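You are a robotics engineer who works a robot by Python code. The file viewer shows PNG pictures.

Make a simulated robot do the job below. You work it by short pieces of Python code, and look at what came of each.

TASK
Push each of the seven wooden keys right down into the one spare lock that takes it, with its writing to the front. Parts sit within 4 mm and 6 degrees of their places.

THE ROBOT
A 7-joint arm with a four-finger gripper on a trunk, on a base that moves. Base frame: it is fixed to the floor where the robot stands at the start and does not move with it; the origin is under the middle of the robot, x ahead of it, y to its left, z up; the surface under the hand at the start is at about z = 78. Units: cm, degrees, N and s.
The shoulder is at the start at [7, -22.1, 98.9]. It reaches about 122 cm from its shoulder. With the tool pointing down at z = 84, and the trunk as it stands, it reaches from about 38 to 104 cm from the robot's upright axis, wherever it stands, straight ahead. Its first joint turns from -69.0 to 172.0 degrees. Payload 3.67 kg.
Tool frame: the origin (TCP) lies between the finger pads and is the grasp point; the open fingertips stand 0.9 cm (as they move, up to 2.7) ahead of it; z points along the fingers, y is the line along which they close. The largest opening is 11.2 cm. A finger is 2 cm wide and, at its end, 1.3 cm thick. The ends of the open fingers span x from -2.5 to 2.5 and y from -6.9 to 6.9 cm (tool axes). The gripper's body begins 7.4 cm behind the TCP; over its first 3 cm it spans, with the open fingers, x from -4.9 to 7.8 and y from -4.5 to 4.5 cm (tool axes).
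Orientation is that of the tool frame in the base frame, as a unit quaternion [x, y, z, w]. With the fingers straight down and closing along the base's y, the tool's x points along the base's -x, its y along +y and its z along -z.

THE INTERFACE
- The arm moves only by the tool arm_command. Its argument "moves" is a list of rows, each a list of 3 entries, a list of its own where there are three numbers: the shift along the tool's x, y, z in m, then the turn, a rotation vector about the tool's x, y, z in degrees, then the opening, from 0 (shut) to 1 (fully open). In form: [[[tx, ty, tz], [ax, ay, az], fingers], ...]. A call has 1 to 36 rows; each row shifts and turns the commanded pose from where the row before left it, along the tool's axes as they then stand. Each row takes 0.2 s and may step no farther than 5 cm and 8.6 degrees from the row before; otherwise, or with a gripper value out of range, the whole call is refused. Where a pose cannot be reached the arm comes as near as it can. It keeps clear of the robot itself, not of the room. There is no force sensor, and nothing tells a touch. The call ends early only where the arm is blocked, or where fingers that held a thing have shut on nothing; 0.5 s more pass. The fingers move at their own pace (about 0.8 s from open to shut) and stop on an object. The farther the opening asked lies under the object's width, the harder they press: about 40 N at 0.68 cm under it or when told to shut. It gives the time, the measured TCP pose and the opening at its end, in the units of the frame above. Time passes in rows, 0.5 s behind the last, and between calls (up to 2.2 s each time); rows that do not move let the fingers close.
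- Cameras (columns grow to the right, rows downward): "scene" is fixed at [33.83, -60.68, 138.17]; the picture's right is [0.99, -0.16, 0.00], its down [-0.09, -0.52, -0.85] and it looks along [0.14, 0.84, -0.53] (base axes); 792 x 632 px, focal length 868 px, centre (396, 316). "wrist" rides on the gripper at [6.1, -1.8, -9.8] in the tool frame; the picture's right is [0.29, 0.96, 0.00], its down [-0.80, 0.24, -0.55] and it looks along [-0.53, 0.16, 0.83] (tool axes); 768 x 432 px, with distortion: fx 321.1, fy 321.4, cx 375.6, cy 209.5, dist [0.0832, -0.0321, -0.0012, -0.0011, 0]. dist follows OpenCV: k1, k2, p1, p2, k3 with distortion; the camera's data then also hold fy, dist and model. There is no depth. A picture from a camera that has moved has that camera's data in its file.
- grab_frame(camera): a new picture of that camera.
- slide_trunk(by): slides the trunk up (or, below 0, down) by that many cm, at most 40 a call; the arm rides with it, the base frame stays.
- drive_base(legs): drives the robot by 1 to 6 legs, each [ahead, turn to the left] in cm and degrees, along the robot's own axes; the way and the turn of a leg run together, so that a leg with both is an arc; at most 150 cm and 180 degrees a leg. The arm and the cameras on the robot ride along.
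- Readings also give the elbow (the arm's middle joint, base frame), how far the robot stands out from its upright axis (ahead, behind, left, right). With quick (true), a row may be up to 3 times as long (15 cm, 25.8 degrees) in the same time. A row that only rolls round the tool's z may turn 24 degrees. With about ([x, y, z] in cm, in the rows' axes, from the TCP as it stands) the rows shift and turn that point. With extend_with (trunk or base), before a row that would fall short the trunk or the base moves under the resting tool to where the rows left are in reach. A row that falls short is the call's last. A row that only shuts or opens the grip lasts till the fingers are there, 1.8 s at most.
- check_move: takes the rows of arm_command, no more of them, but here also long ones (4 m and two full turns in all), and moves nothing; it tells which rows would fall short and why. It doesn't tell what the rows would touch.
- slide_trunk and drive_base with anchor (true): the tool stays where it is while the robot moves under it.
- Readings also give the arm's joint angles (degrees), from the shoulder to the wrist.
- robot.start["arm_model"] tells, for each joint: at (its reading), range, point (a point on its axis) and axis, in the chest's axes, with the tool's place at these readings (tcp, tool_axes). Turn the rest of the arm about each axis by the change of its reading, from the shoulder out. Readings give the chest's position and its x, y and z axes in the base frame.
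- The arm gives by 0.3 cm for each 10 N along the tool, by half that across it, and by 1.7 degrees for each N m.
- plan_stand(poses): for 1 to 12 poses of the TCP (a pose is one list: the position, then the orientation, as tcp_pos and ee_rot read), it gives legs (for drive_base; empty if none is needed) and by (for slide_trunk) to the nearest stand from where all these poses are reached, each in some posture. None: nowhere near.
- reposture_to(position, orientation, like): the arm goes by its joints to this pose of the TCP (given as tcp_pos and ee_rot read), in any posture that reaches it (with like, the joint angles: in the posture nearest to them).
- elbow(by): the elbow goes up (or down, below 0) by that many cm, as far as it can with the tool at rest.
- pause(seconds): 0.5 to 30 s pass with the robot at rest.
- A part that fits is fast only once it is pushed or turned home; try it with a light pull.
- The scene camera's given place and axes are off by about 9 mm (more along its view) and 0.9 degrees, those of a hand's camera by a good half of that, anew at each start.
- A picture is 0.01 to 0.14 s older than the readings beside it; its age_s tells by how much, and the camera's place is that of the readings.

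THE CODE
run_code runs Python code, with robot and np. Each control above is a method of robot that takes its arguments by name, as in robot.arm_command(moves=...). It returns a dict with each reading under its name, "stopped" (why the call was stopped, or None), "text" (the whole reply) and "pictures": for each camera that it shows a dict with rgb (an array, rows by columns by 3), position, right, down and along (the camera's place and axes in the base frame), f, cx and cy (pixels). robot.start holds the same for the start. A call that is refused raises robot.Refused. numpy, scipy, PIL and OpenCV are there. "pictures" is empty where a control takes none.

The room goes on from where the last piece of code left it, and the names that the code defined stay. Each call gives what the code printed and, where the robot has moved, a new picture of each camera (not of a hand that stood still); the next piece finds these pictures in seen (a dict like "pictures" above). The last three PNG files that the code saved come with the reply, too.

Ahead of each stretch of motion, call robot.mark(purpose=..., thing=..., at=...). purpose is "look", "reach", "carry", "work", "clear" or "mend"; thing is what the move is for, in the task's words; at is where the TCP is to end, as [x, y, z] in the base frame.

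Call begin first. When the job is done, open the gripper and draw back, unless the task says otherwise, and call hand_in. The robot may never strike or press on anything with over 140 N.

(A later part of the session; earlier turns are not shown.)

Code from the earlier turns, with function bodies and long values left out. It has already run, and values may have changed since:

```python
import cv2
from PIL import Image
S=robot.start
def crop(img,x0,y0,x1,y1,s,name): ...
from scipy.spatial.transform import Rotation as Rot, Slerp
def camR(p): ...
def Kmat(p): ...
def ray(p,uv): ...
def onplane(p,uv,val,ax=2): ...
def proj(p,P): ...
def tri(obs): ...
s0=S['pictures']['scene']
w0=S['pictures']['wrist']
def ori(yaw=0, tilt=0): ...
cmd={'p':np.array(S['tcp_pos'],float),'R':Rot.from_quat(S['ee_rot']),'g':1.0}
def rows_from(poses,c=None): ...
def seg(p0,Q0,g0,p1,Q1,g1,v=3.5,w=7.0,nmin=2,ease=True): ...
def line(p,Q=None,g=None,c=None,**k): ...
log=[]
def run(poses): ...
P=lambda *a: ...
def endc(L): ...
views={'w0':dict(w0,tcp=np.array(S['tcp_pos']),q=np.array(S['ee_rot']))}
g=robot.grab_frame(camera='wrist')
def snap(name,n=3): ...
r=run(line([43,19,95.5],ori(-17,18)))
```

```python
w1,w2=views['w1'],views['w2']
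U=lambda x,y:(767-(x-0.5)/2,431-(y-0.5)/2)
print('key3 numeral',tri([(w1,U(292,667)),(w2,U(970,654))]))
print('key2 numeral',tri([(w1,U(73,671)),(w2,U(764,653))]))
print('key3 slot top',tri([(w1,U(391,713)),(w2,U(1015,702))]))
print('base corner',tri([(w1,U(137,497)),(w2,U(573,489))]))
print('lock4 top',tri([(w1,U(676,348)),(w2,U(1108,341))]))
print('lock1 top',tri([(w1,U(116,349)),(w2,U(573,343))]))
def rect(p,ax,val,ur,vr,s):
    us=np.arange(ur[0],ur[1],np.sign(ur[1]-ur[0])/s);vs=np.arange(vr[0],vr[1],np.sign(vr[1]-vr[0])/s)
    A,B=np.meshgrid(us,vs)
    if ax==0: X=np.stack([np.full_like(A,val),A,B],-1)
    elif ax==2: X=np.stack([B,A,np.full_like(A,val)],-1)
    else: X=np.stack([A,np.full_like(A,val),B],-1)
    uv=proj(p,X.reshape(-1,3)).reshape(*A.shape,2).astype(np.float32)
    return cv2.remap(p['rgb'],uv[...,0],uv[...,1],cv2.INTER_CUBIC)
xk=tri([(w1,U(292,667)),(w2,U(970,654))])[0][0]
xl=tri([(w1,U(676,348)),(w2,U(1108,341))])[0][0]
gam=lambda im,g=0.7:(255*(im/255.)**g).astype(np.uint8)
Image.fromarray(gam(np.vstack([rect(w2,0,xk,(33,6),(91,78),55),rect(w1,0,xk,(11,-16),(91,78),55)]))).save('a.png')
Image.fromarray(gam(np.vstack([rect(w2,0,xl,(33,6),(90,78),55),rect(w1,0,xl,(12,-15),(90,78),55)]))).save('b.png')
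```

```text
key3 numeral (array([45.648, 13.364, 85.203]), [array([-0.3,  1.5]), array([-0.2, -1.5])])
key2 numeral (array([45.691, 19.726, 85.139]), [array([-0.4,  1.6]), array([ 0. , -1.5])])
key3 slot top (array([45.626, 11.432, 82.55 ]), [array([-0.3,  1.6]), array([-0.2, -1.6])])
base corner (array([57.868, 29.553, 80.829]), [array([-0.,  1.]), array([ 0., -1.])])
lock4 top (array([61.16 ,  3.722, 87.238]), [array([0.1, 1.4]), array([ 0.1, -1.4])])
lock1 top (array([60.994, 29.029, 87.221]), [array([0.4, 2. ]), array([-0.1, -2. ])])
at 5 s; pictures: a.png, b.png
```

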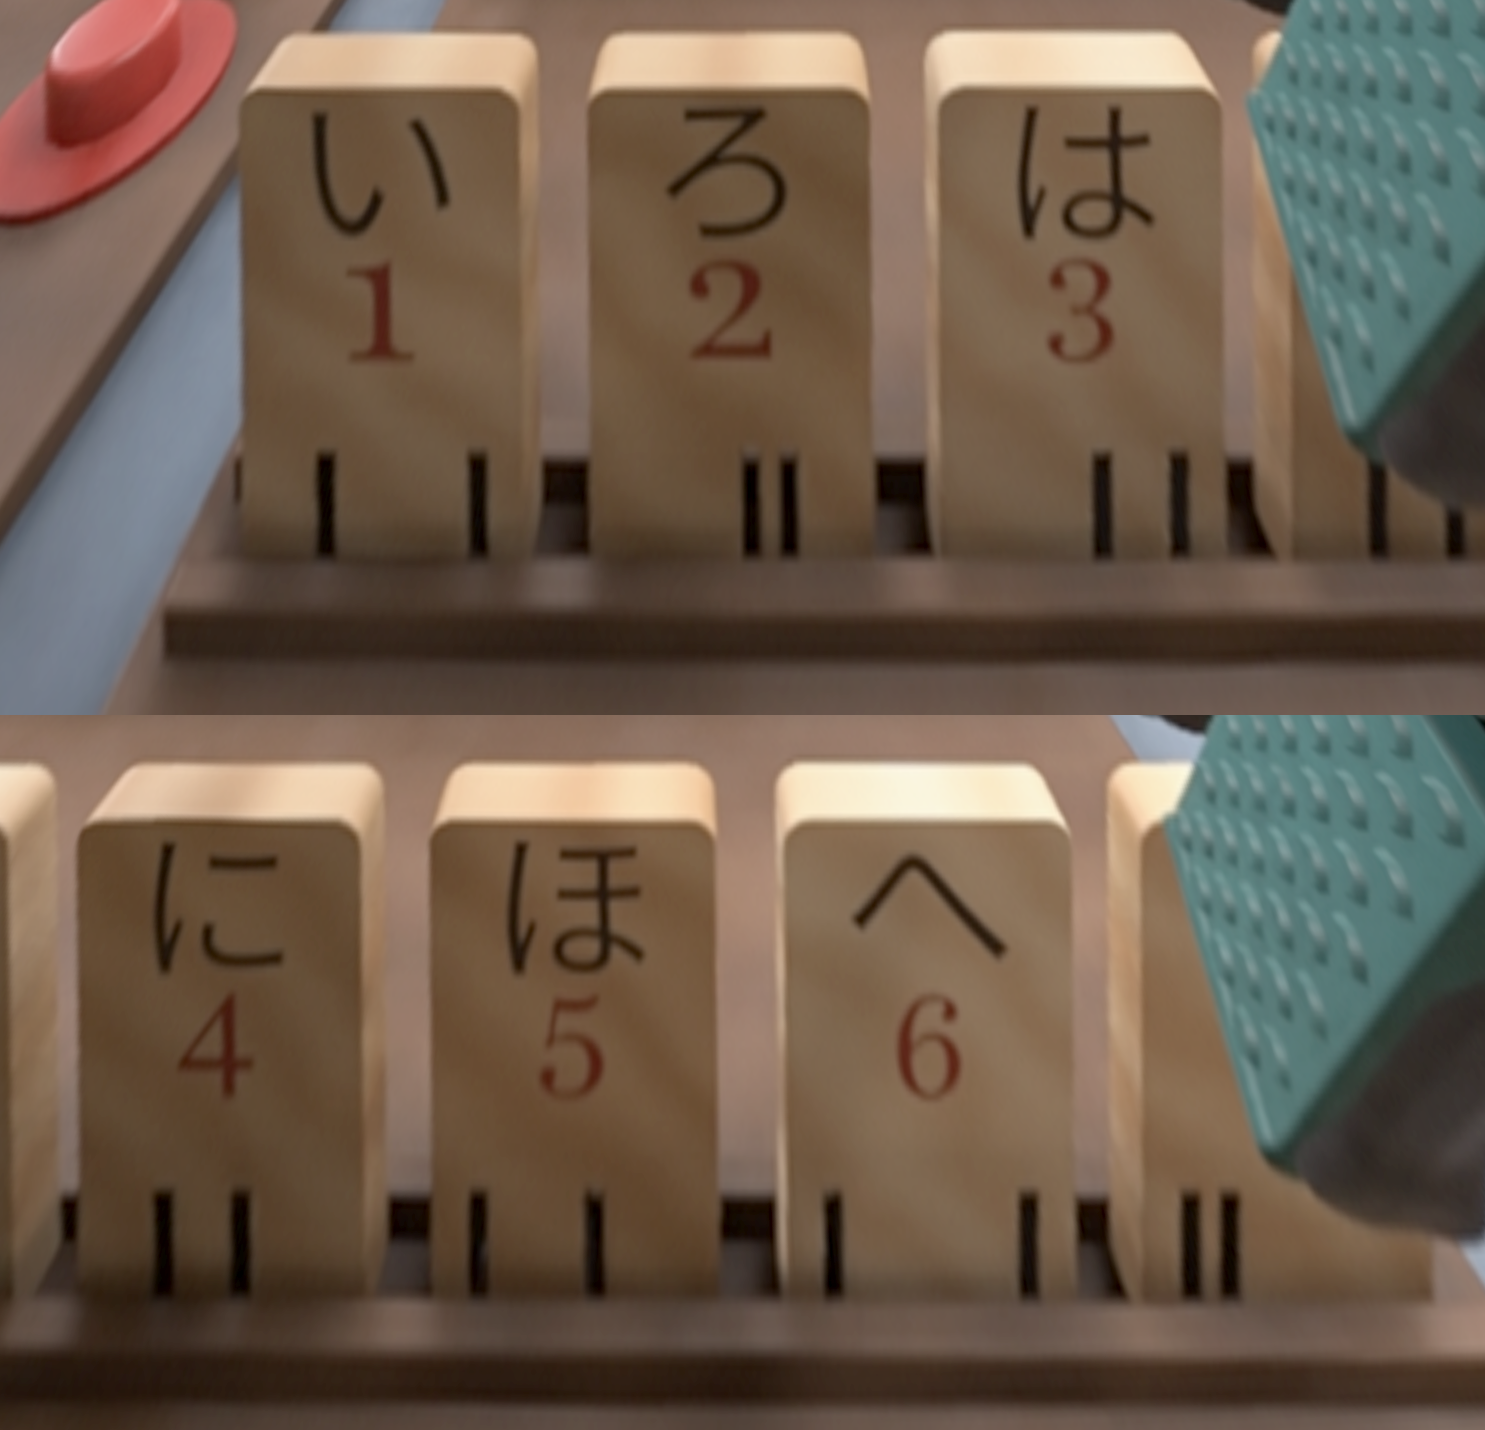

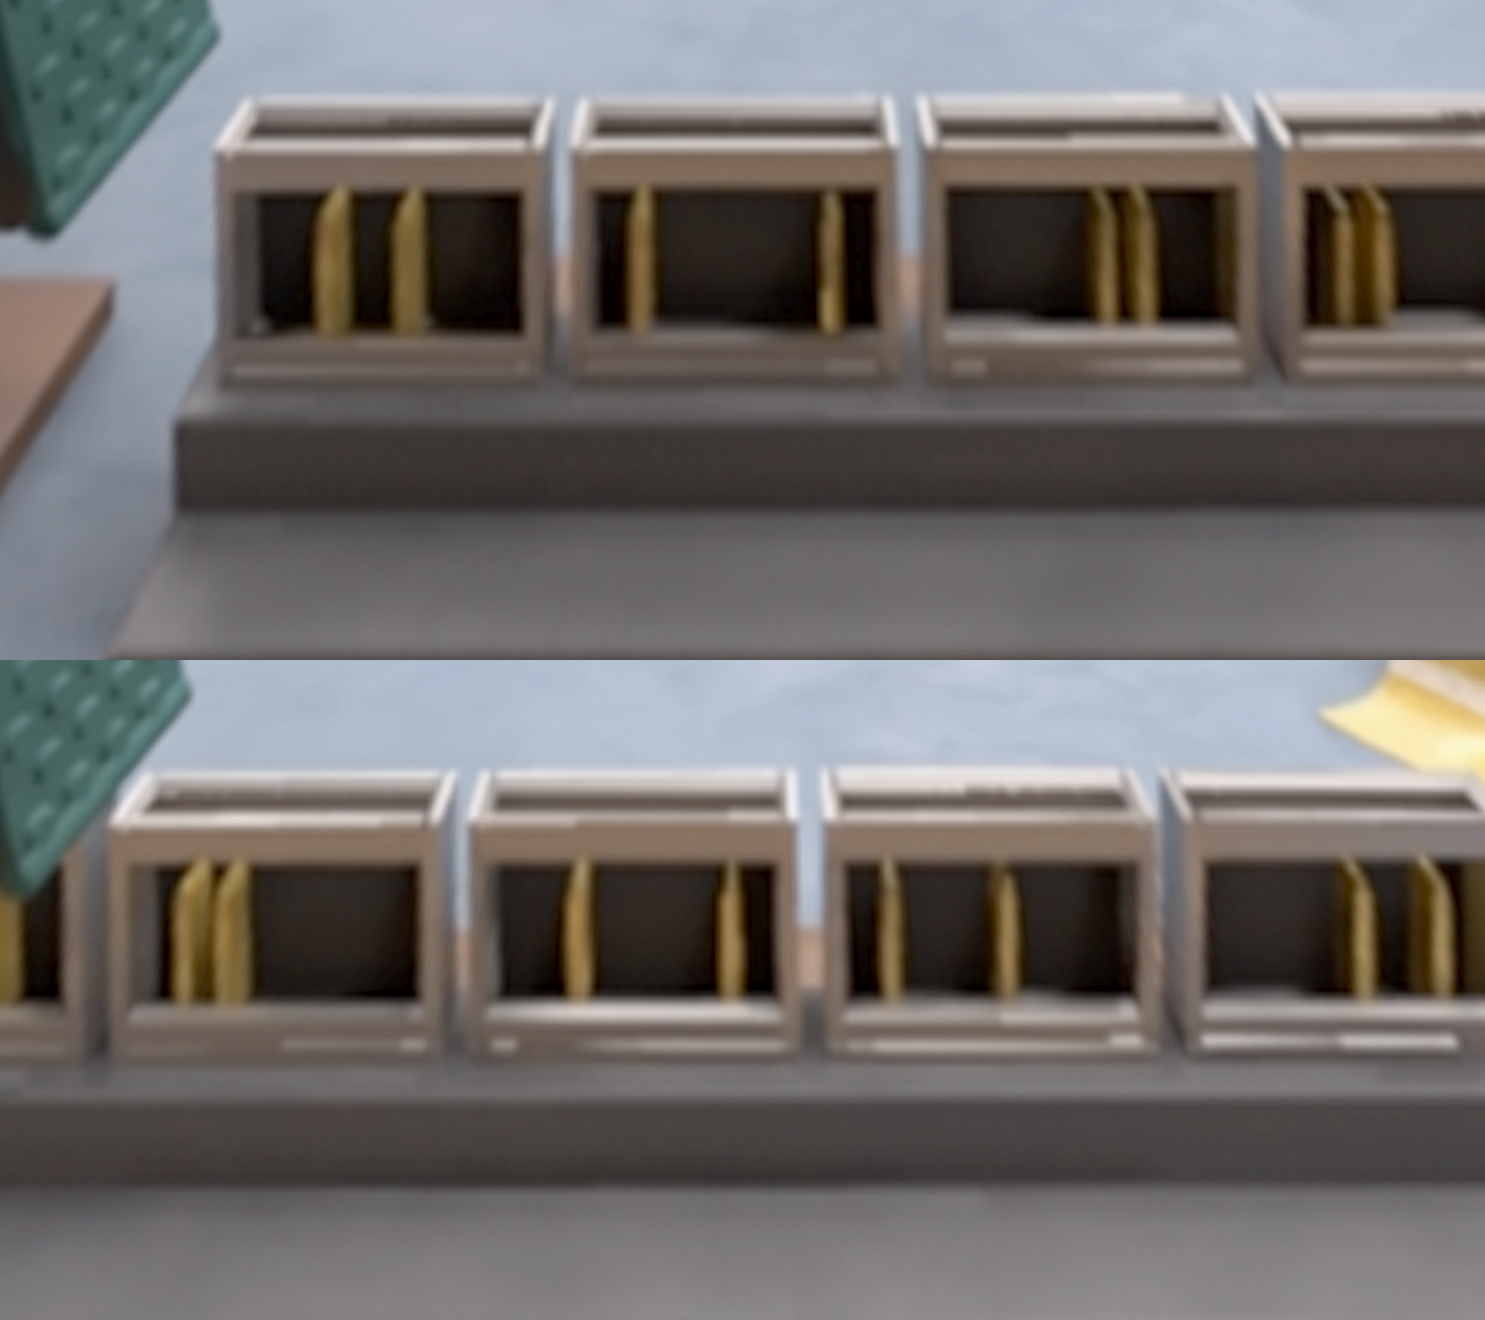

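```python
from scipy.optimize import least_squares
from scipy.ndimage import map_coordinates, gaussian_filter
views['s0']=dict(s0)
views['s0']['rgb']=np.mean([s0['rgb']],0).astype(np.uint8)
# nominal camera in tool frame
for n in('w0','w1','w2'):
    v=views[n];Rt=Rot.from_quat(v['q'])
    print(n,Rt.inv().apply(v['position']-v['tcp']),Rt.inv().apply(camR(v)).ravel())
# parameters: name -> (value, prior sigma)
PR=dict(lx=(62,5),ly=(7,5),lz=(87.2,5),yaw=(0,3),pit=(6.4,.3),lw=(6.0,.3),ld=(1.8,.3),lh=(4.2,.3),
 sw=(46,2),sd=(3,1),sh=(2,1),bw=(46,2),bd=(8,1),bh=(1,.5),
 b0=(40,3),b1=(70,3),by0=(-17,3),by1=(30,3),
 kx=(46.2,3),ky=(7,3),kz=(89.2,3),kyaw=(0,.3),kw=(5.2,.2),kt=(1.0,.1),kpit=(6.4,.3),
 rw=(45,2),ro=(1.05,.3),rz=(80.5,1))
for i in range(3):
    PR['ht%d'%i]=(0,.35);PR['hr%d'%i]=(0,.4);PR['st%d'%i]=(0,.9);PR['sr%d'%i]=(0,.7)
for i in range(1,8): PR['dy%d'%i]=(0,.05);PR['dx%d'%i]=(0,.05)
def addview(n):
    for i in range(3):
        PR[n+'t%d'%i]=(0,.04);PR[n+'r%d'%i]=(0,.08)
    for k in PR: par.setdefault(k,PR[k][0])
par={}
for n in('w0','w1','w2'): addview(n)
def ortho(M):
    u,s,vt=np.linalg.svd(M);return u@vt
g3=lambda a,k:np.array([a.get(k+str(i),0) for i in range(3)])
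rv=lambda d:cv2.Rodrigues(np.radians(np.array(d,float)))[0]
def cam(n,a=None):
    a=a or par;v=views[n];c=dict(v)
    if 'Rm' not in v: v['Rm']=ortho(camR(v))
    R=v['Rm']
    if n[0]=='s':
        pos=v['position']+g3(a,'st')@R;R2=rv(g3(a,'sr'))@R
    else:
        pos=v['position']+g3(a,'ht')@R;R2=rv(g3(a,'hr'))@R
        D=rv(g3(a,n+'r'));pos=v['tcp']+D@(pos-v['tcp'])+g3(a,n+'t');R2=R2@D.T
    c.update(position=pos,right=R2[0],down=R2[1],along=R2[2]);return c
def Lp(a,u,v,z):
    t=np.radians(a['yaw']);return np.array([a['lx']+u*np.cos(t)-v*np.sin(t),a['ly']+u*np.sin(t)+v*np.cos(t),a['lz']+z])
def Kp(a,u,v,z):
    t=np.radians(a['yaw']+a['kyaw']);return np.array([a['kx']+u*np.cos(t)-v*np.sin(t),a['ky']+u*np.sin(t)+v*np.cos(t),a['kz']+z])
lock=lambda i,sx,sy:(lambda a:Lp(a,sx*a['ld']/2,(4-i)*a['pit']+sy*a['lw']/2,0))
step=lambda sx,sy:(lambda a:Lp(a,sx*a['sd']/2,sy*a['sw']/2,-a['lh']))
base=lambda sx,sy,b=0:(lambda a:Lp(a,sx*a['bd']/2,sy*a['bw']/2,-a['lh']-a['sh']-b*a['bh']))
board=lambda i,j:(lambda a:Lp(a,a['b%d'%i]-a['lx'],a['by%d'%j]-a['ly'],-a['lh']-a['sh']-a['bh']))
rail=lambda sx,sy:(lambda a:Kp(a,sx*a['ro'],sy*a['rw']/2,a['rz']-a['kz']))
key=lambda i,sx,sy,z=0:(lambda a:Kp(a,sx*a['kt']/2+a['dx%d'%i],(4-i)*a['kpit']+a['dy%d'%i]+sy*a['kw']/2,z))
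B=lambda x,y:(470+(x-1)/3,250+(y-1)/3);A_=lambda x,y:(370+(x-1)/3,250+(y-1)/3);C=lambda x,y:(390+(x-1.5)/4,60+(y-1.5)/4)
pts=[('s0',board(1,0),(738,586)),('s0',board(0,0),(392,627)),('s0',board(0,1),(341,324)),('s0',board(1,1),(568,306)),
('s0',base(-1,-1),B(402,1007)),('s0',base(1,-1),B(668,975)),('s0',base(-1,1),B(32,168)),('s0',base(-1,-1,1),B(400,1027)),
('s0',step(-1,-1),B(503,948)),('s0',step(1,-1),B(592,938)),('s0',step(-1,1),B(94,127)),
('s0',lock(7,-1,-1),B(530,812)),('s0',lock(7,1,-1),B(592,808)),('s0',lock(7,-1,1),B(457,665)),('s0',lock(1,-1,1),B(117,40)),('s0',lock(1,1,1),B(157,38)),
('s0',rail(-1,-1),A_(262,1070)),('s0',rail(1,-1),A_(333,1062)),
('w1',base(-1,1),U(137,497)),('w1',base(-1,-1),U(1079,491)),('w1',step(-1,1),U(153,433)),('w1',step(-1,-1),U(1071,427)),('w1',lock(7,-1,-1),U(1080,346)),('w1',lock(1,-1,1),U(116,349)),('w1',rail(-1,-1),U(1218,757)),('w1',lock(4,-1,-1),U(676,348)),
('w2',base(-1,1),U(573,489)),('w2',step(-1,1),U(579,427)),('w2',lock(1,-1,1),U(573,343)),('w2',rail(-1,1),U(474,746)),('w2',lock(4,-1,-1),U(1108,341)),
('w0',lock(7,1,-1),C(85,198)),('w0',lock(7,-1,-1),C(110,133)),('w0',lock(7,-1,1),C(330,203)),('w0',lock(2,-1,1),C(1375,517)),('w0',base(-1,1),C(1452,390)),('w0',step(1,-1),C(10,228)),('w0',board(1,0),(377,142)),('w0',board(1,1),C(1148,660))]
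for i,px in((1,381),(2,729),(3,1080)): pts.append(('w2',key(i,-1,0),proj(w2,[xk,33-px/55,91-88/55])[0]))
for i,px in((4,219),(5,573),(6,927)): pts.append(('w1',key(i,-1,0),proj(w1,[xk,11-px/55,91-106/55])[0]))
def solve(resf,loss='soft_l1'):
    names=list(PR);m=np.array([PR[k][0] for k in names],float);sg=np.array([PR[k][1] for k in names],float)
    def f(x):
        r=resf(dict(zip(names,x)))
        r=np.sign(r)*np.sqrt(2*4*(np.sqrt(1+r*r/4)-1))
        return np.r_[r,(x-m)/sg]
    s=least_squares(f,[par[k] for k in names],x_scale=np.minimum(sg,.3),max_nfev=25)
    par.update(zip(names,s.x));cov=np.linalg.inv(s.jac.T@s.jac)
    global COV,NAMES;COV,NAMES=cov,names
    return dict(zip(names,np.sqrt(np.diag(cov))))
def rp(a):
    cs={n:cam(n,a) for n in set(p[0] for p in pts)}
    return np.concatenate([proj(cs[n],f(a))[0]-uv for n,f,uv in pts])/0.6
sd=solve(rp)
def show(keys=None): print('  '.join('%s=%.3f(%.3f)'%(k,par[k],sd[k]) for k in (keys or PR)))
show();print((rp(par)*.6).round(1))
```

```text
w0 [ 6.053 -1.708 -9.833] [ 0.286  0.958  0.003 -0.798  0.24  -0.553 -0.531  0.156  0.833]
w1 [ 6.124 -1.72  -9.77 ] [ 0.288  0.958  0.001 -0.797  0.24  -0.554 -0.53   0.159  0.833]
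w2 [ 5.93  -1.865 -9.97 ] [ 0.288  0.958 -0.002 -0.798  0.239 -0.553 -0.529  0.161  0.833]
lx=61.564(0.222)  ly=7.244(0.273)  lz=86.863(0.275)  yaw=-0.398(0.156)  pit=6.389(0.018)  lw=5.944(0.055)  ld=1.631(0.043)  lh=4.445(0.040)  sw=45.560(0.126)  sd=2.722(0.066)  sh=1.928(0.043)  bw=45.557(0.124)  bd=7.847(0.059)  bh=0.891(0.081)  b0=39.596(0.263)  b1=69.269(0.227)  by0=-16.447(0.296)  by1=29.953(0.322)  kx=46.087(0.244)  ky=7.410(0.277)  kz=88.937(0.273)  kyaw=-0.092(0.095)  kw=5.200(0.200)  kt=1.041(0.086)  kpit=6.395(0.020)  rw=45.858(0.136)  ro=1.009(0.031)  rz=80.157(0.277)  ht0=0.392(0.281)  hr0=-0.688(0.259)  st0=-0.831(0.372)  sr0=-0.172(0.117)  ht1=-0.064(0.264)  hr1=-0.130(0.138)  st1=0.938(0.368)  sr1=0.540(0.165)  ht2=0.155(0.268)  hr2=-0.441(0.121)  st2=-1.379(0.388)  sr2=0.290(0.146)  dy1=0.018(0.042)  dx1=-0.004(0.037)  dy2=0.000(0.036)  dx2=-0.005(0.037)  dy3=-0.026(0.039)  dx3=-0.012(0.038)  dy4=0.005(0.039)  dx4=-0.001(0.037)  dy5=-0.003(0.035)  dx5=-0.000(0.037)  dy6=0.016(0.039)  dx6=0.001(0.037)  dy7=-0.000(0.050)  dx7=0.000(0.050)  w0t0=-0.009(0.039)  w0r0=0.062(0.065)  w0t1=0.011(0.038)  w0r1=0.037(0.078)  w0t2=0.017(0.038)  w0r2=-0.015(0.068)  w1t0=0.032(0.036)  w1r0=-0.056(0.064)  w1t1=-0.004(0.035)  w1r1=-0.044(0.073)  w1t2=0.016(0.034)  w1r2=-0.005(0.064)  w2t0=-0.021(0.038)  w2r0=-0.001(0.073)  w2t1=-0.004(0.038)  w2r1=0.053(0.074)  w2t2=-0.032(0.034)  w2r2=-0.013(0.075)
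[ -0.6  -0.9   0.4   0.2  -0.6  -0.4  -0.   -0.2   0.2  -0.1   0.3  -0.    0.4   0.7  -0.4   0.5  -0.9   0.1   0.6  -0.2   0.3  -0.1   1.6   0.4
   0.   -0.4  -0.7   0.    0.4   0.2  -0.1  -0.1  -0.5   0.2  -0.1  -0.   -0.4  -0.2  -0.    0.2  -0.1   0.2  -0.3  -0.3  -0.2   0.4  -0.    0.3
   0.    0.4   2.1  -0.4   0.1   0.2   0.7   0.2  -0.6  -1.1   0.   -0.2  -0.3  -0.3  -0.    0.6  -0.4   0.4   0.1   0.2   0.4  -0.1   0.4   0.1
   7.9 -15.3  -1.2  -0.1  -0.7   0.2  -0.1  -0.   -0.    0.1   0.2   0.1  -0.   -0.    0.    0.   -0.1   0. ]
at 5 s; pictures: none, as the robot has not moved
```

```python
pts[36]=('w0',base(1,-1),C(10,228));sd=solve(rp)
print(g.keys())
for n in('w1','w2'):
    v=views[n];c=v['cmd'];print(n,c['R'].inv().apply(v['position']-c['p']),c['R'].inv().apply(camR(v)).ravel())
k4=key(4,0,0)(par);print(k4)
QB=ori(90+par['yaw'])
L=line(k4+[0,0,4.2],QB,0.42)
print(robot.check_move(moves=rows_from(L))['text'])
robot.mark(purpose='reach',thing='wooden key 4',at=[float(k4[0]),float(k4[1]),float(k4[2]-0.7)])
r=run(L);v=snap('w3');addview('w3')
c=v['cmd'];print(c['R'].inv().apply(v['position']-c['p']),c['R'].inv().apply(camR(v)).ravel())
crop(v['rgb'],0,0,768,432,2,'a.png')
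```

```text
dict_keys(['stopped', 'text', 'taken', 'pictures'])
w1 [ 6.044 -1.618 -9.75 ] [ 0.288  0.958  0.002 -0.799  0.241 -0.551 -0.528  0.157  0.835]
w2 [ 5.996 -1.603 -9.775] [ 0.289  0.957  0.004 -0.799  0.243 -0.55  -0.527  0.156  0.835]
[46.074  7.469 88.915]
every row is in reach
t 9.2 stopped None tcp [46.08, 7.56, 93.24] err [0.006 0.091 0.125] rot err [-0.243  0.082 -0.08 ] open 4.67 q [126.1, 22.7, 77.4, 126.3, -61.0, -73.7, 6.0]
[ 5.956 -1.889 -9.995] [ 0.287  0.958 -0.002 -0.801  0.238 -0.55  -0.526  0.159  0.835]
at 9 s; pictures: scene, wrist, a.png
```

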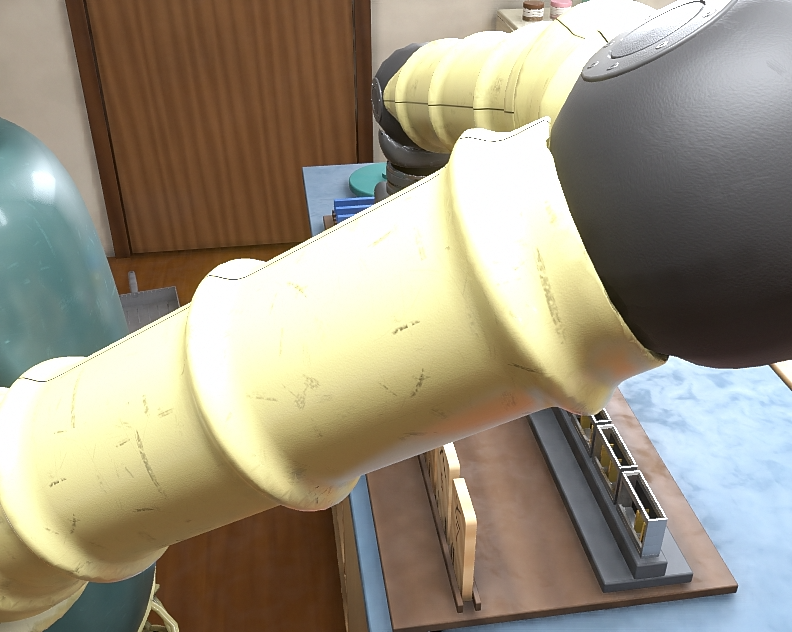

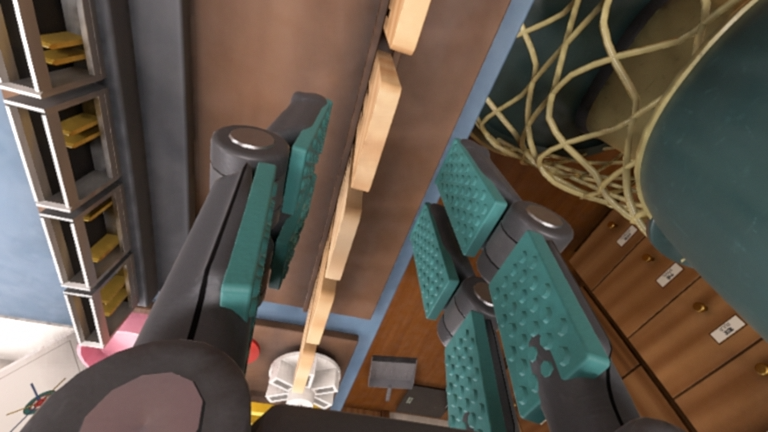

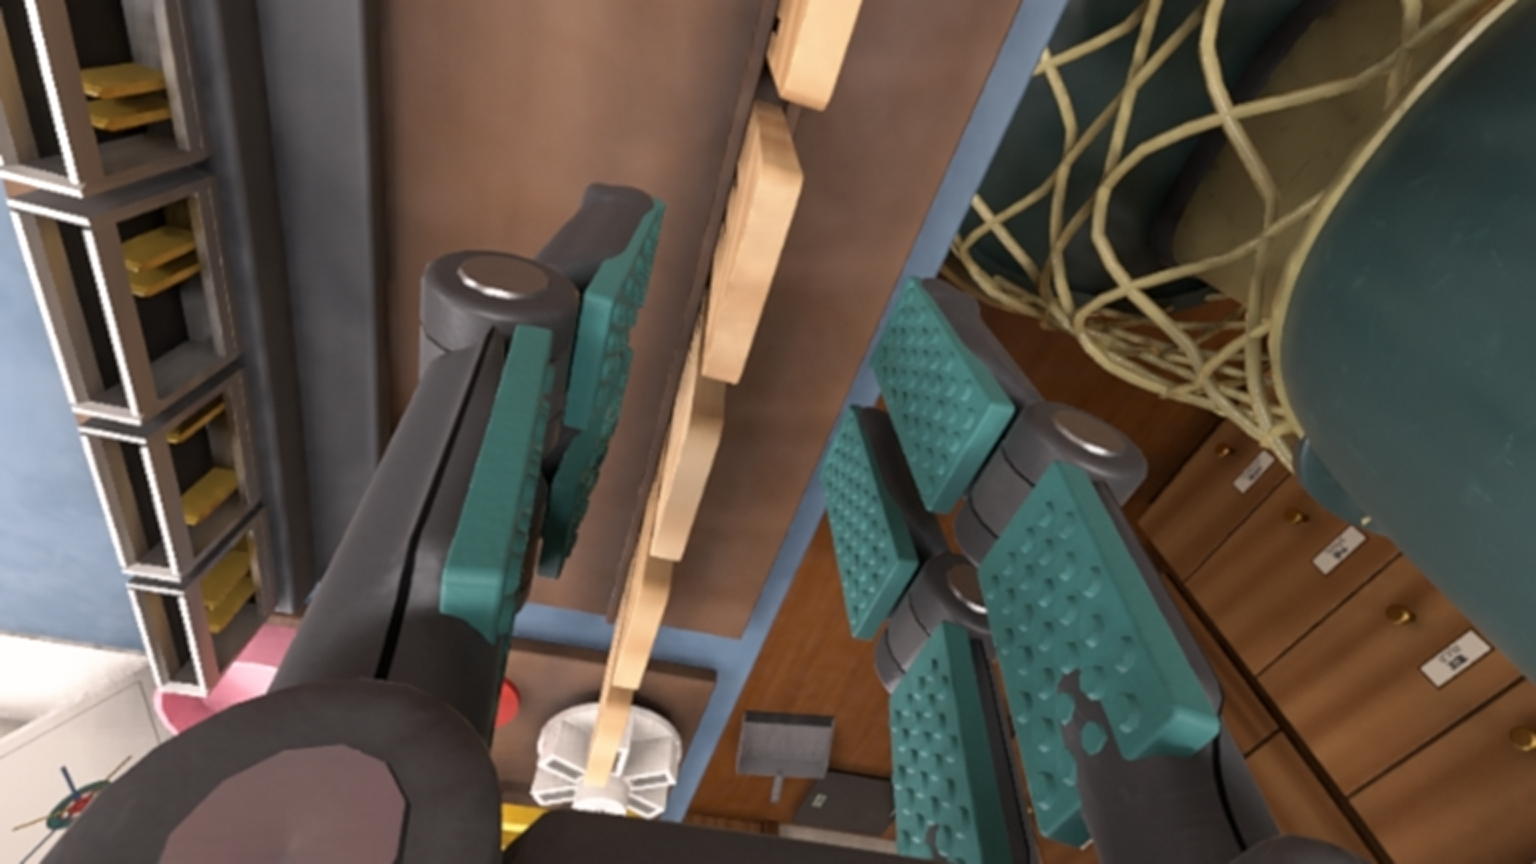

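```python
D2=lambda x,y:((x-.5)/2,(y-.5)/2)
pts+=[('w3',lock(3,-1,1),D2(141,424)),('w3',lock(3,1,1),D2(74,412)),('w3',lock(2,-1,1),D2(182,580)),('w3',lock(1,-1,1),D2(207,694)),('w3',lock(4,-1,1),D2(84,196)),('w3',board(0,1),D2(741,638)),('w3',base(-1,1),D2(303,613)),
 ('w3',key(4,0,1,-.1),D2(720,381))]
sd=solve(rp);show();print((rp(par)*.6).round(1)[-16:])
def wire(a):
    E=[]
    def loop(f): 
        c=[f(-1,-1),f(1,-1),f(1,1),f(-1,1)]
        for i in range(4):E.append((c[i],c[(i+1)%4]))
    for i in range(1,8):
        loop(lambda x,y:lock(i,x,y)(a));loop(lambda x,y:key(i,x,y)(a))
        for y in(-1,1):
            E.append((lock(i,-1,y)(a),lock(i,-1,y)(a)-[0,0,a['lh']]));E.append((key(i,-1,y)(a),key(i,-1,y,-8)(a)))
    loop(lambda x,y:step(x,y)(a));loop(lambda x,y:base(x,y)(a));loop(lambda x,y:rail(x,y)(a));loop(lambda x,y:board((x+1)//2,(y+1)//2)(a))
    return E
def overlay(n,box,s,name,E=None,dots=None,gm=.8,c=None):
    c=c or cam(n);x0,y0,x1,y1=box
    im=gam(cv2.resize(c['rgb'][y0:y1,x0:x1],None,fx=s,fy=s,interpolation=cv2.INTER_CUBIC),gm).copy()
    for e in (wire(par) if E is None else E):
        p,q=e[:2];col=e[2] if len(e)>2 else (255,0,0)
        X=np.linspace(p,q,40);d=(X-c['position'])@camR(c).T
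        ok=(d[:,2]>1)&(np.hypot(d[:,0],d[:,1])<1.45*d[:,2])
        if ok.sum()<2: continue
        uv=((proj(c,X[ok])-[x0,y0]+.5)*s-.5)
        cv2.polylines(im,[(uv*16).round().astype(np.int32)],False,col,1,cv2.LINE_AA,4)
    if dots is not None:
        for d in dots:
            u=((np.array(d)-[x0,y0]+.5)*s-.5);cv2.circle(im,(int(u[0]*16),int(u[1]*16)),24,(0,255,0),-1,cv2.LINE_AA,4)
    if name: Image.fromarray(im).save(name)
    return im
overlay('w3',(0,0,500,432),3,'a.png')
overlay('w3',(0,60,140,240),7,'b.png',E=[])
overlay('s0',(590,410,700,600),7,'c.png',E=[])
```

```text
lx=61.875(0.060)  ly=6.939(0.072)  lz=86.906(0.248)  yaw=-0.266(0.138)  pit=6.390(0.014)  lw=5.898(0.050)  ld=1.595(0.025)  lh=4.429(0.038)  sw=45.486(0.104)  sd=2.624(0.062)  sh=1.888(0.042)  bw=45.499(0.095)  bd=7.749(0.051)  bh=0.960(0.081)  b0=40.004(0.079)  b1=69.616(0.091)  by0=-16.667(0.094)  by1=29.740(0.156)  kx=46.414(0.058)  ky=7.007(0.058)  kz=88.868(0.257)  kyaw=-0.008(0.086)  kw=5.049(0.119)  kt=1.003(0.085)  kpit=6.391(0.019)  rw=45.658(0.101)  ro=0.994(0.031)  rz=80.226(0.248)  ht0=-0.106(0.064)  hr0=-0.256(0.145)  st0=-0.198(0.238)  sr0=-0.271(0.102)  ht1=-0.065(0.186)  hr1=-0.413(0.114)  st1=1.224(0.288)  sr1=0.675(0.155)  ht2=0.478(0.197)  hr2=-0.334(0.113)  st2=-1.389(0.257)  sr2=0.358(0.141)  dy1=0.007(0.042)  dx1=0.003(0.037)  dy2=-0.004(0.036)  dx2=-0.000(0.037)  dy3=-0.016(0.039)  dx3=-0.006(0.038)  dy4=-0.021(0.038)  dx4=-0.039(0.034)  dy5=-0.016(0.035)  dx5=-0.012(0.037)  dy6=0.008(0.039)  dx6=-0.014(0.037)  dy7=0.000(0.050)  dx7=-0.000(0.050)  w0t0=-0.024(0.039)  w0r0=0.036(0.063)  w0t1=-0.001(0.038)  w0r1=0.049(0.077)  w0t2=0.016(0.038)  w0r2=0.002(0.064)  w1t0=0.054(0.035)  w1r0=-0.063(0.063)  w1t1=0.001(0.034)  w1r1=-0.064(0.072)  w1t2=0.033(0.031)  w1r2=-0.024(0.062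)  w2t0=-0.033(0.037)  w2r0=0.002(0.072)  w2t1=-0.002(0.038)  w2r1=0.040(0.073)  w2t2=-0.028(0.033)  w2r2=0.000(0.074)  w3t0=0.004(0.040)  w3r0=-0.007(0.074)  w3t1=0.006(0.040)  w3r1=0.038(0.077)  w3t2=-0.020(0.035)  w3r2=0.000(0.071)
[  0.4  -0.1  -0.   -0.9  -1.2   0.3  -0.4   1.2   0.3   0.5   0.1  -0.   37.2 -10.7  -0.5   0. ]
at 9 s; pictures: a.png, b.png, c.png
```

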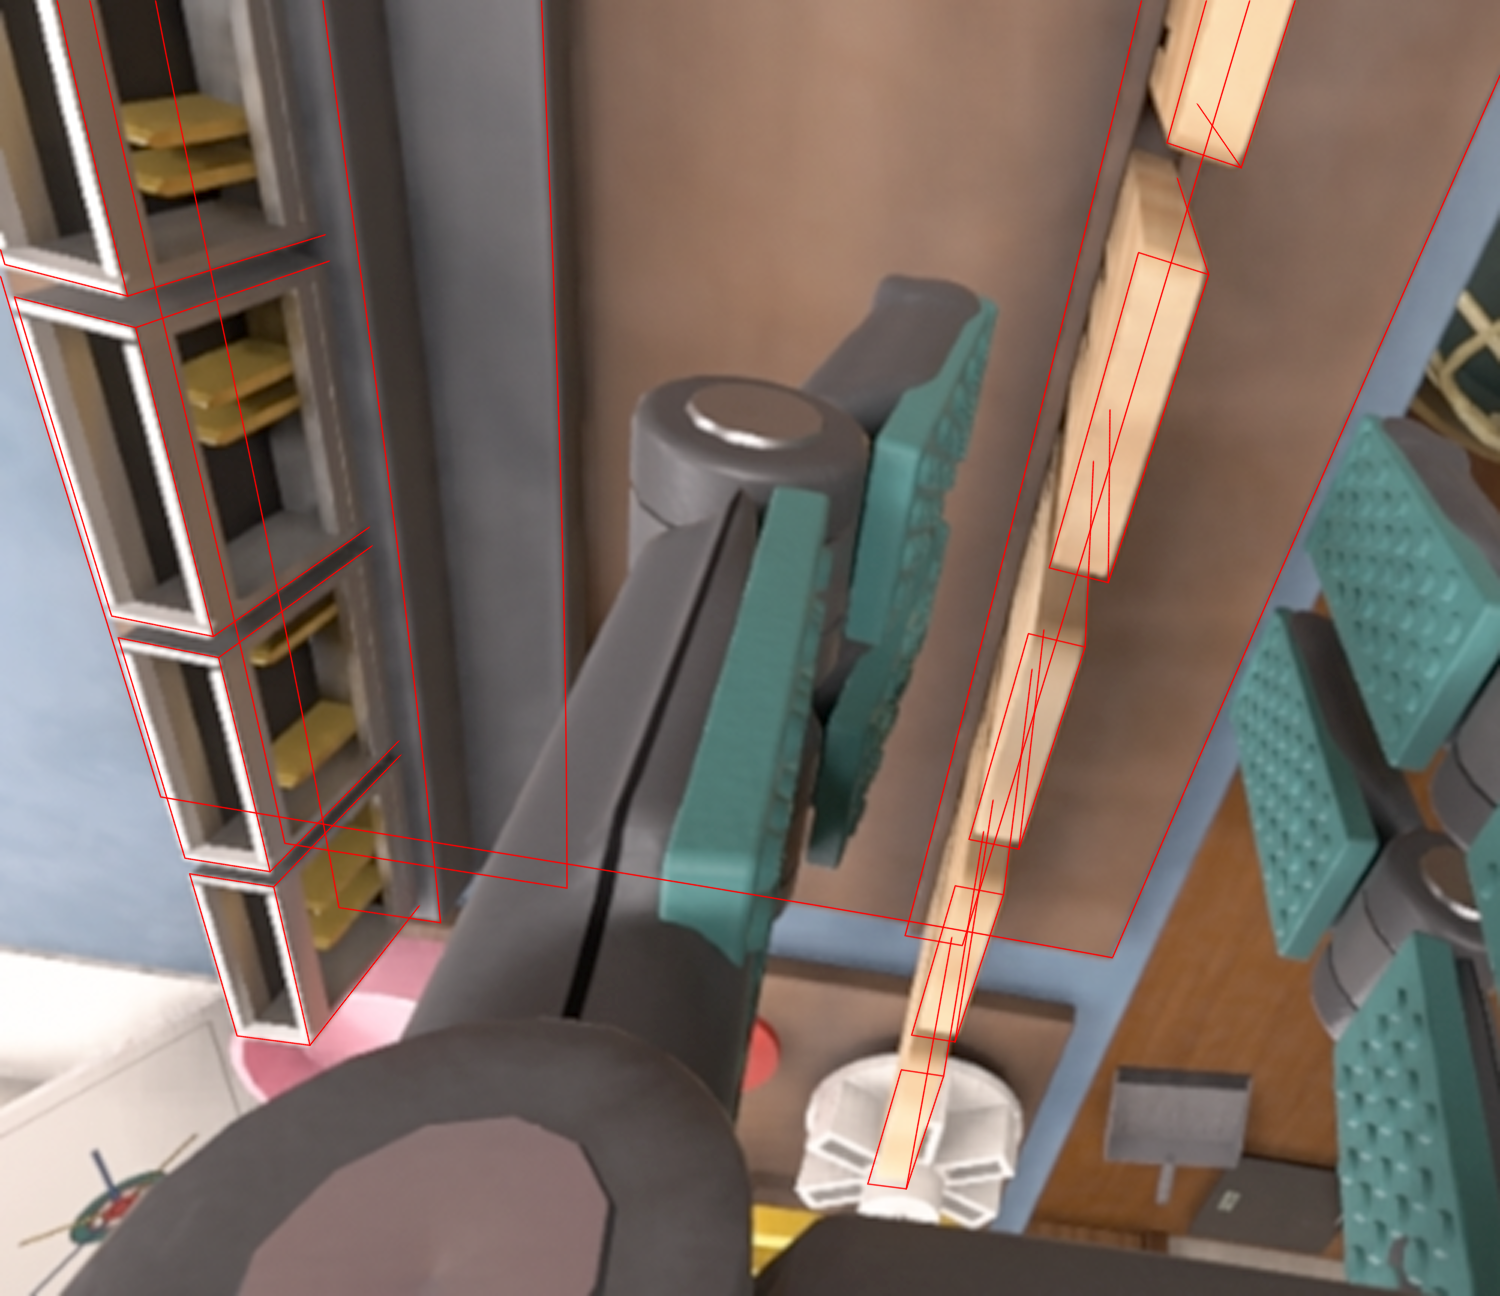

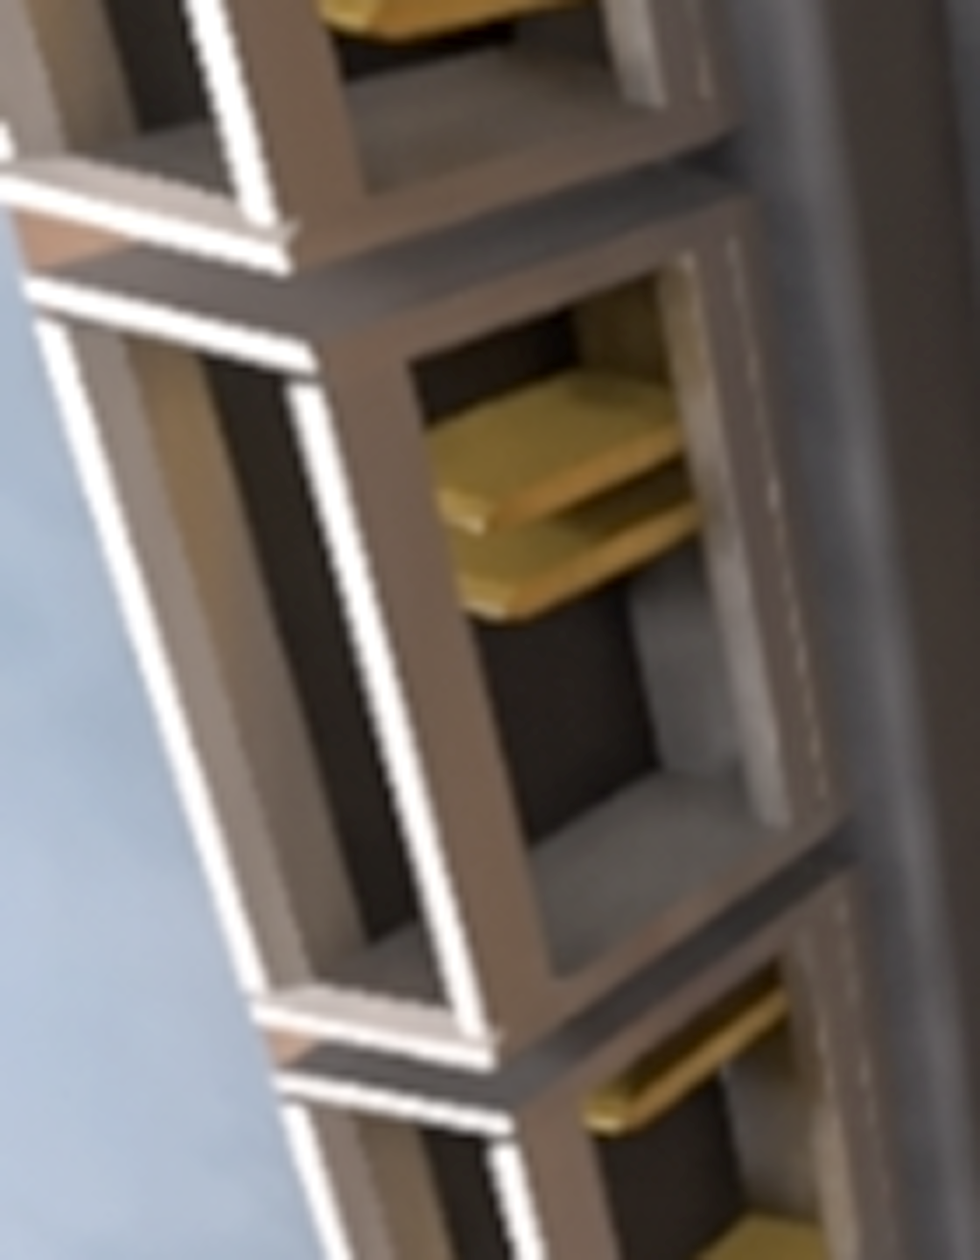

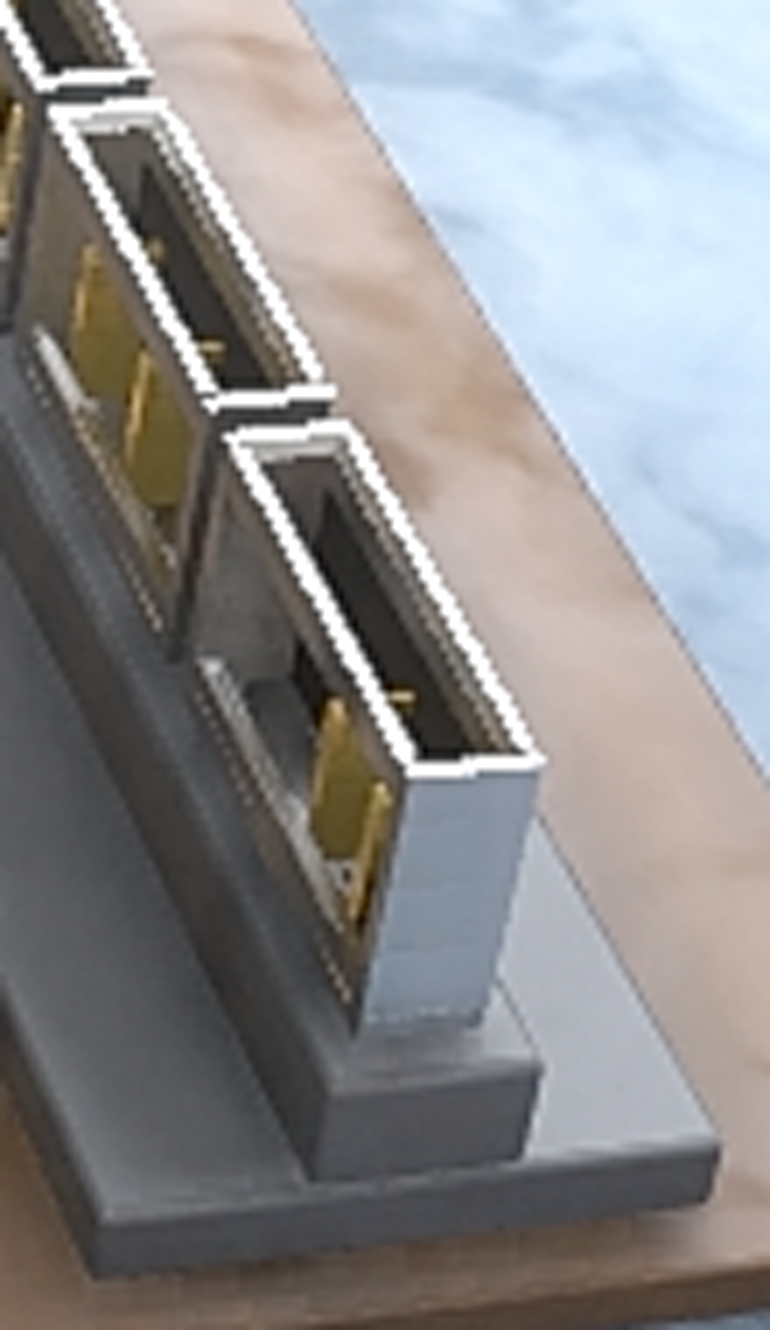

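```python
pts=[p for p in pts if not(p[0]=='w3' and np.allclose(p[2],D2(303,613)))]
def mk(polys,shape=(432,768)):
    m=np.zeros(shape,np.uint8)
    for p in polys: cv2.fillPoly(m,[np.array(p,np.int32)],1)
    return cv2.dilate(m,np.ones((11,11),np.uint8))>0
M_open=mk([[(0,100),(60,108),(165,67),(216,80),(215,220),(160,290),(160,335),(250,370),(255,400),(530,420),(530,432),(0,432)],[(553,180),(590,190),(670,270),(720,280),(755,320),(715,350),(720,432),(525,432),(530,380),(485,280),(510,245),(522,222)]])
M_42=mk([[(20,432),(60,375),(135,340),(208,190),(208,135),(265,122),(295,90),(335,100),(315,200),(280,290),(252,330),(252,410),(420,420),(445,420),(440,330),(408,235),(425,200),(437,178),(455,137),(480,142),(520,198),(575,215),(570,260),(640,415),(690,432)]])
masks={'w0':M_open,'w1':M_open,'w2':M_open,'w3':M_42,'s0':np.zeros((632,792),bool)}
state={n:dict(rack=set(range(1,8)),ins=set()) for n in masks}
PR.update(rx=(.74,.1),ry=(2.88,.1),kh=(9.4,.3))
for k in PR: par.setdefault(k,PR[k][0])
def kc(a,i): return a['dx%d'%i],(4-i)*a['kpit']+a['dy%d'%i]
def boxes(a,st):
    Bx=[]
    for i in st['rack']: Bx.append((Kp(a,*kc(a,i),-4.7),np.array([.5,2.6,4.7])))
    for i in range(1,8): Bx.append((Lp(a,0,(4-i)*a['pit'],-a['lh']/2),np.array([a['ld']/2,a['lw']/2,a['lh']/2])))
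    for i in st['ins']: Bx.append((Lp(a,0,(4-i)*a['pit'],2.9),np.array([.6,2.7,2.9])))
    Bx.append((Lp(a,0,0,-a['lh']-a['sh']/2),np.array([a['sd']/2,a['sw']/2,a['sh']/2])))
    return Bx+st.get('extra',[])
def visible(o,X,Bx):
    ok=np.ones(len(X),bool);d=X-o;Ln=np.linalg.norm(d,axis=1);d=d/Ln[:,None]
    for c,h in Bx:
        for mg,back in((-.06,.02),(.15,1.2)):
            t1=(c-h-mg-o)/d;t2=(c+h+mg-o)/d
            tn=np.minimum(t1,t2).max(1);tf=np.maximum(t1,t2).min(1)
            ok&=~((tn<tf)&(tn<Ln-back)&(tf>0))
    return ok
def edgelist(n):
    o=cam(n)['position'];st=state[n];E=[]
    for i in range(1,8):
        if n not in('w1','w2'):
            for s in(-1,1):
                E.append(('rimx%d'%i,'ridge',lambda a,i=i,s=s:(Lp(a,s*a['rx'],(4-i)*a['pit']-2.5,0),Lp(a,s*a['rx'],(4-i)*a['pit']+2.5,0))))
                if n!='s0':E.append(('rimy%d'%i,'ridge',lambda a,i=i,s=s:(Lp(a,-.5,(4-i)*a['pit']+s*a['ry'],0),Lp(a,.5,(4-i)*a['pit']+s*a['ry'],0))))
    for i in st['rack']:
        c=key(i,0,0)(par);fs=-1 if o[0]<c[0] else 1
        def top(a,i=i,s=-fs): u,v=kc(a,i);return Kp(a,u+s*a['kt']/2,v-1.9,0),Kp(a,u+s*a['kt']/2,v+1.9,0)
        E.append(('ktop%d'%i,'edge',top))
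        if n in('w1','w2'):
            E.append(('ktopf%d'%i,'edge',lambda a,i=i,top=top:top(a,i,-1)))
            for s in(-1,1):
                sx=1 if s*(o[1]-c[1])>2.6 else -1
                if abs(s*(o[1]-c[1])-2.6)>1 and abs(o[1]-c[1])<9:
                    E.append(('kside%d'%i,'edge',lambda a,i=i,s=s,sx=sx:(key(i,sx,s,-.8)(a),key(i,sx,s,-8)(a))))
    for f,nm in((step,'step'),(base,'base')):
        sides=(-1,) if n in('w1','w2') else (-1,1)
        for s in sides:
            if nm=='step' and s==1: continue
            if s==-1 and o[0]>50: continue
            for t in np.arange(0.02,.98,.16):
                E.append((nm,'edge',lambda a,f=f,s=s,t=t:(f(s,-1)(a)*(1-t)+f(s,1)(a)*t,f(s,-1)(a)*(.84-t)+f(s,1)(a)*(t+.16))))
    for i in(0,1):
        if (i==0 and o[0]>par['b0']+1) or (i==1):
            for t in np.arange(0.02,.98,.16):
                E.append(('board%d'%i,'edge',lambda a,i=i,t=t:(board(i,0)(a)*(1-t)+board(i,1)(a)*t,board(i,0)(a)*(.84-t)+board(i,1)(a)*(t+.16))))
    for j in(0,1):
        if (j==0 and o[1]>par['by0']+1) or j==1:
            for t in np.arange(0.02,.98,.16):
                E.append(('boardy%d'%j,'edge',lambda a,j=j,t=t:(board(0,j)(a)*(1-t)+board(1,j)(a)*t,board(0,j)(a)*(.84-t)+board(1,j)(a)*(t+.16))))
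    return E
def search(im,uv,nr,kind,W):
    ts=np.arange(-W-1.5,W+1.51,.1)
    Q=uv[:,None,:]+ts[None,:,None]*nr[:,None,:]
    pr=np.stack([map_coordinates(im[...,k],[Q[...,1],Q[...,0]],order=1,mode='nearest') for k in range(3)],-1).mean(0)
    if kind=='edge': sc=np.linalg.norm(gaussian_filter(pr,(4,0),order=(1,0),mode='nearest'),axis=1)*10
    else: sc=-gaussian_filter(pr.mean(1),11,order=2,mode='nearest')*100
    k=15+np.argmax(sc[15:-15])
    if k<=15 or k>=len(ts)-16 or sc[k]<7: return None
    return ts[k]
meas={}
def measure(n,W=2.5):
    c=cam(n);im=c['rgb'].astype(float);H,Wd=im.shape[:2];Bx=boxes(par,state[n]);out=[]
    for nm,kind,f in edgelist(n):
        p,q=f(par);t=np.linspace(0,1,25);X=p+t[:,None]*(q-p)
        d=(X-c['position'])@camR(c).T;uv=proj(c,X)
        ok=(d[:,2]>1)&(np.hypot(d[:,0],d[:,1])<1.3*d[:,2])&(uv[:,0]>5)&(uv[:,0]<Wd-6)&(uv[:,1]>5)&(uv[:,1]<H-6)&visible(c['position'],X,Bx)
        ok[ok]&=~masks[n][uv[ok,1].astype(int),uv[ok,0].astype(int)]
        if ok.sum()<8: continue
        tg=proj(c,X+.01*(q-p))-uv;tg/=np.linalg.norm(tg,axis=1)[:,None];nr=np.c_[-tg[:,1],tg[:,0]]
        if np.linalg.norm(uv[ok][0]-uv[ok][-1])<6: continue
        s=search(im,uv[ok],nr[ok],kind,W)
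        if s is None: continue
        m=np.flatnonzero(ok)[ok.sum()//2]
        out.append((nm,f,t[m],uv[m]+s*nr[m],nr[m]))
    meas[n]=out
def rview(n,a):
    c=cam(n,a);X=[]
    for nm,f,t,uv,nr in meas[n]:
        p,q=f(a);X.append(p+t*(q-p))
    return ((proj(c,X)-np.array([m[3] for m in meas[n]]))*np.array([m[4] for m in meas[n]])).sum(1)
def rall(a): return np.concatenate([rp(a)*.7]+[rview(n,a)/.35 for n in meas])
import time
t0=time.time()
for it in range(2):
    for n in masks: measure(n,2.5 if it==0 else 1.8)
    sd=solve(rall)
show()
for n in meas: print(n,len(meas[n]),rview(n,par).std())
print(time.time()-t0)
overlay('w3',(0,0,560,432),2.5,'a.png',E=[],dots=[m[3] for m in meas['w3']])
overlay('w1',(100,0,768,300),2.2,'b.png',E=[],dots=[m[3] for m in meas['w1']]);
```

```text
lx=61.939(0.054)  ly=6.906(0.064)  lz=86.869(0.238)  yaw=-0.350(0.118)  pit=6.401(0.011)  lw=5.876(0.042)  ld=1.632(0.032)  lh=4.607(0.034)  sw=45.596(0.115)  sd=2.568(0.046)  sh=1.775(0.031)  bw=45.516(0.105)  bd=7.814(0.028)  bh=1.184(0.045)  b0=39.909(0.062)  b1=69.842(0.065)  by0=-16.615(0.077)  by1=30.275(0.087)  kx=46.385(0.053)  ky=6.979(0.051)  kz=88.757(0.239)  kyaw=0.020(0.067)  kw=5.190(0.027)  kt=0.917(0.013)  kpit=6.403(0.018)  rw=45.640(0.108)  ro=0.964(0.038)  rz=80.120(0.241)  ht0=-0.109(0.047)  hr0=-0.089(0.082)  st0=-0.297(0.164)  sr0=-0.009(0.082)  ht1=-0.190(0.167)  hr1=-0.343(0.092)  st1=0.757(0.264)  sr1=0.643(0.116)  ht2=0.528(0.191)  hr2=-0.355(0.096)  st2=-1.961(0.232)  sr2=0.053(0.097)  dy1=0.011(0.040)  dx1=-0.034(0.031)  dy2=0.002(0.031)  dx2=0.002(0.026)  dy3=-0.024(0.032)  dx3=0.013(0.022)  dy4=-0.008(0.032)  dx4=0.009(0.021)  dy5=-0.005(0.032)  dx5=0.006(0.023)  dy6=0.009(0.040)  dx6=0.011(0.025)  dy7=-0.000(0.050)  dx7=0.002(0.033)  w0t0=-0.027(0.039)  w0r0=0.064(0.057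)  w0t1=0.009(0.037)  w0r1=0.115(0.072)  w0t2=0.020(0.036)  w0r2=0.021(0.052)  w1t0=0.061(0.033)  w1r0=-0.058(0.056)  w1t1=-0.016(0.033)  w1r1=-0.080(0.062)  w1t2=0.022(0.030)  w1r2=-0.018(0.056)  w2t0=-0.036(0.036)  w2r0=-0.041(0.065)  w2t1=0.003(0.037)  w2r1=0.012(0.063)  w2t2=-0.041(0.032)  w2r2=0.042(0.064)  w3t0=0.003(0.040)  w3r0=0.018(0.069)  w3t1=0.008(0.040)  w3r1=0.018(0.069)  w3t2=-0.001(0.032)  w3r2=-0.077(0.055)  rx=0.720(0.005)  ry=2.865(0.009)  kh=9.400(0.300)
w0 39 0.21108913444794972
w1 25 0.29609894266328085
w2 21 0.13924480357821664
w3 28 0.33610168215695857
s0 43 0.2666494159254067
7.897072076797485
at 9 s; pictures: a.png, b.png
```

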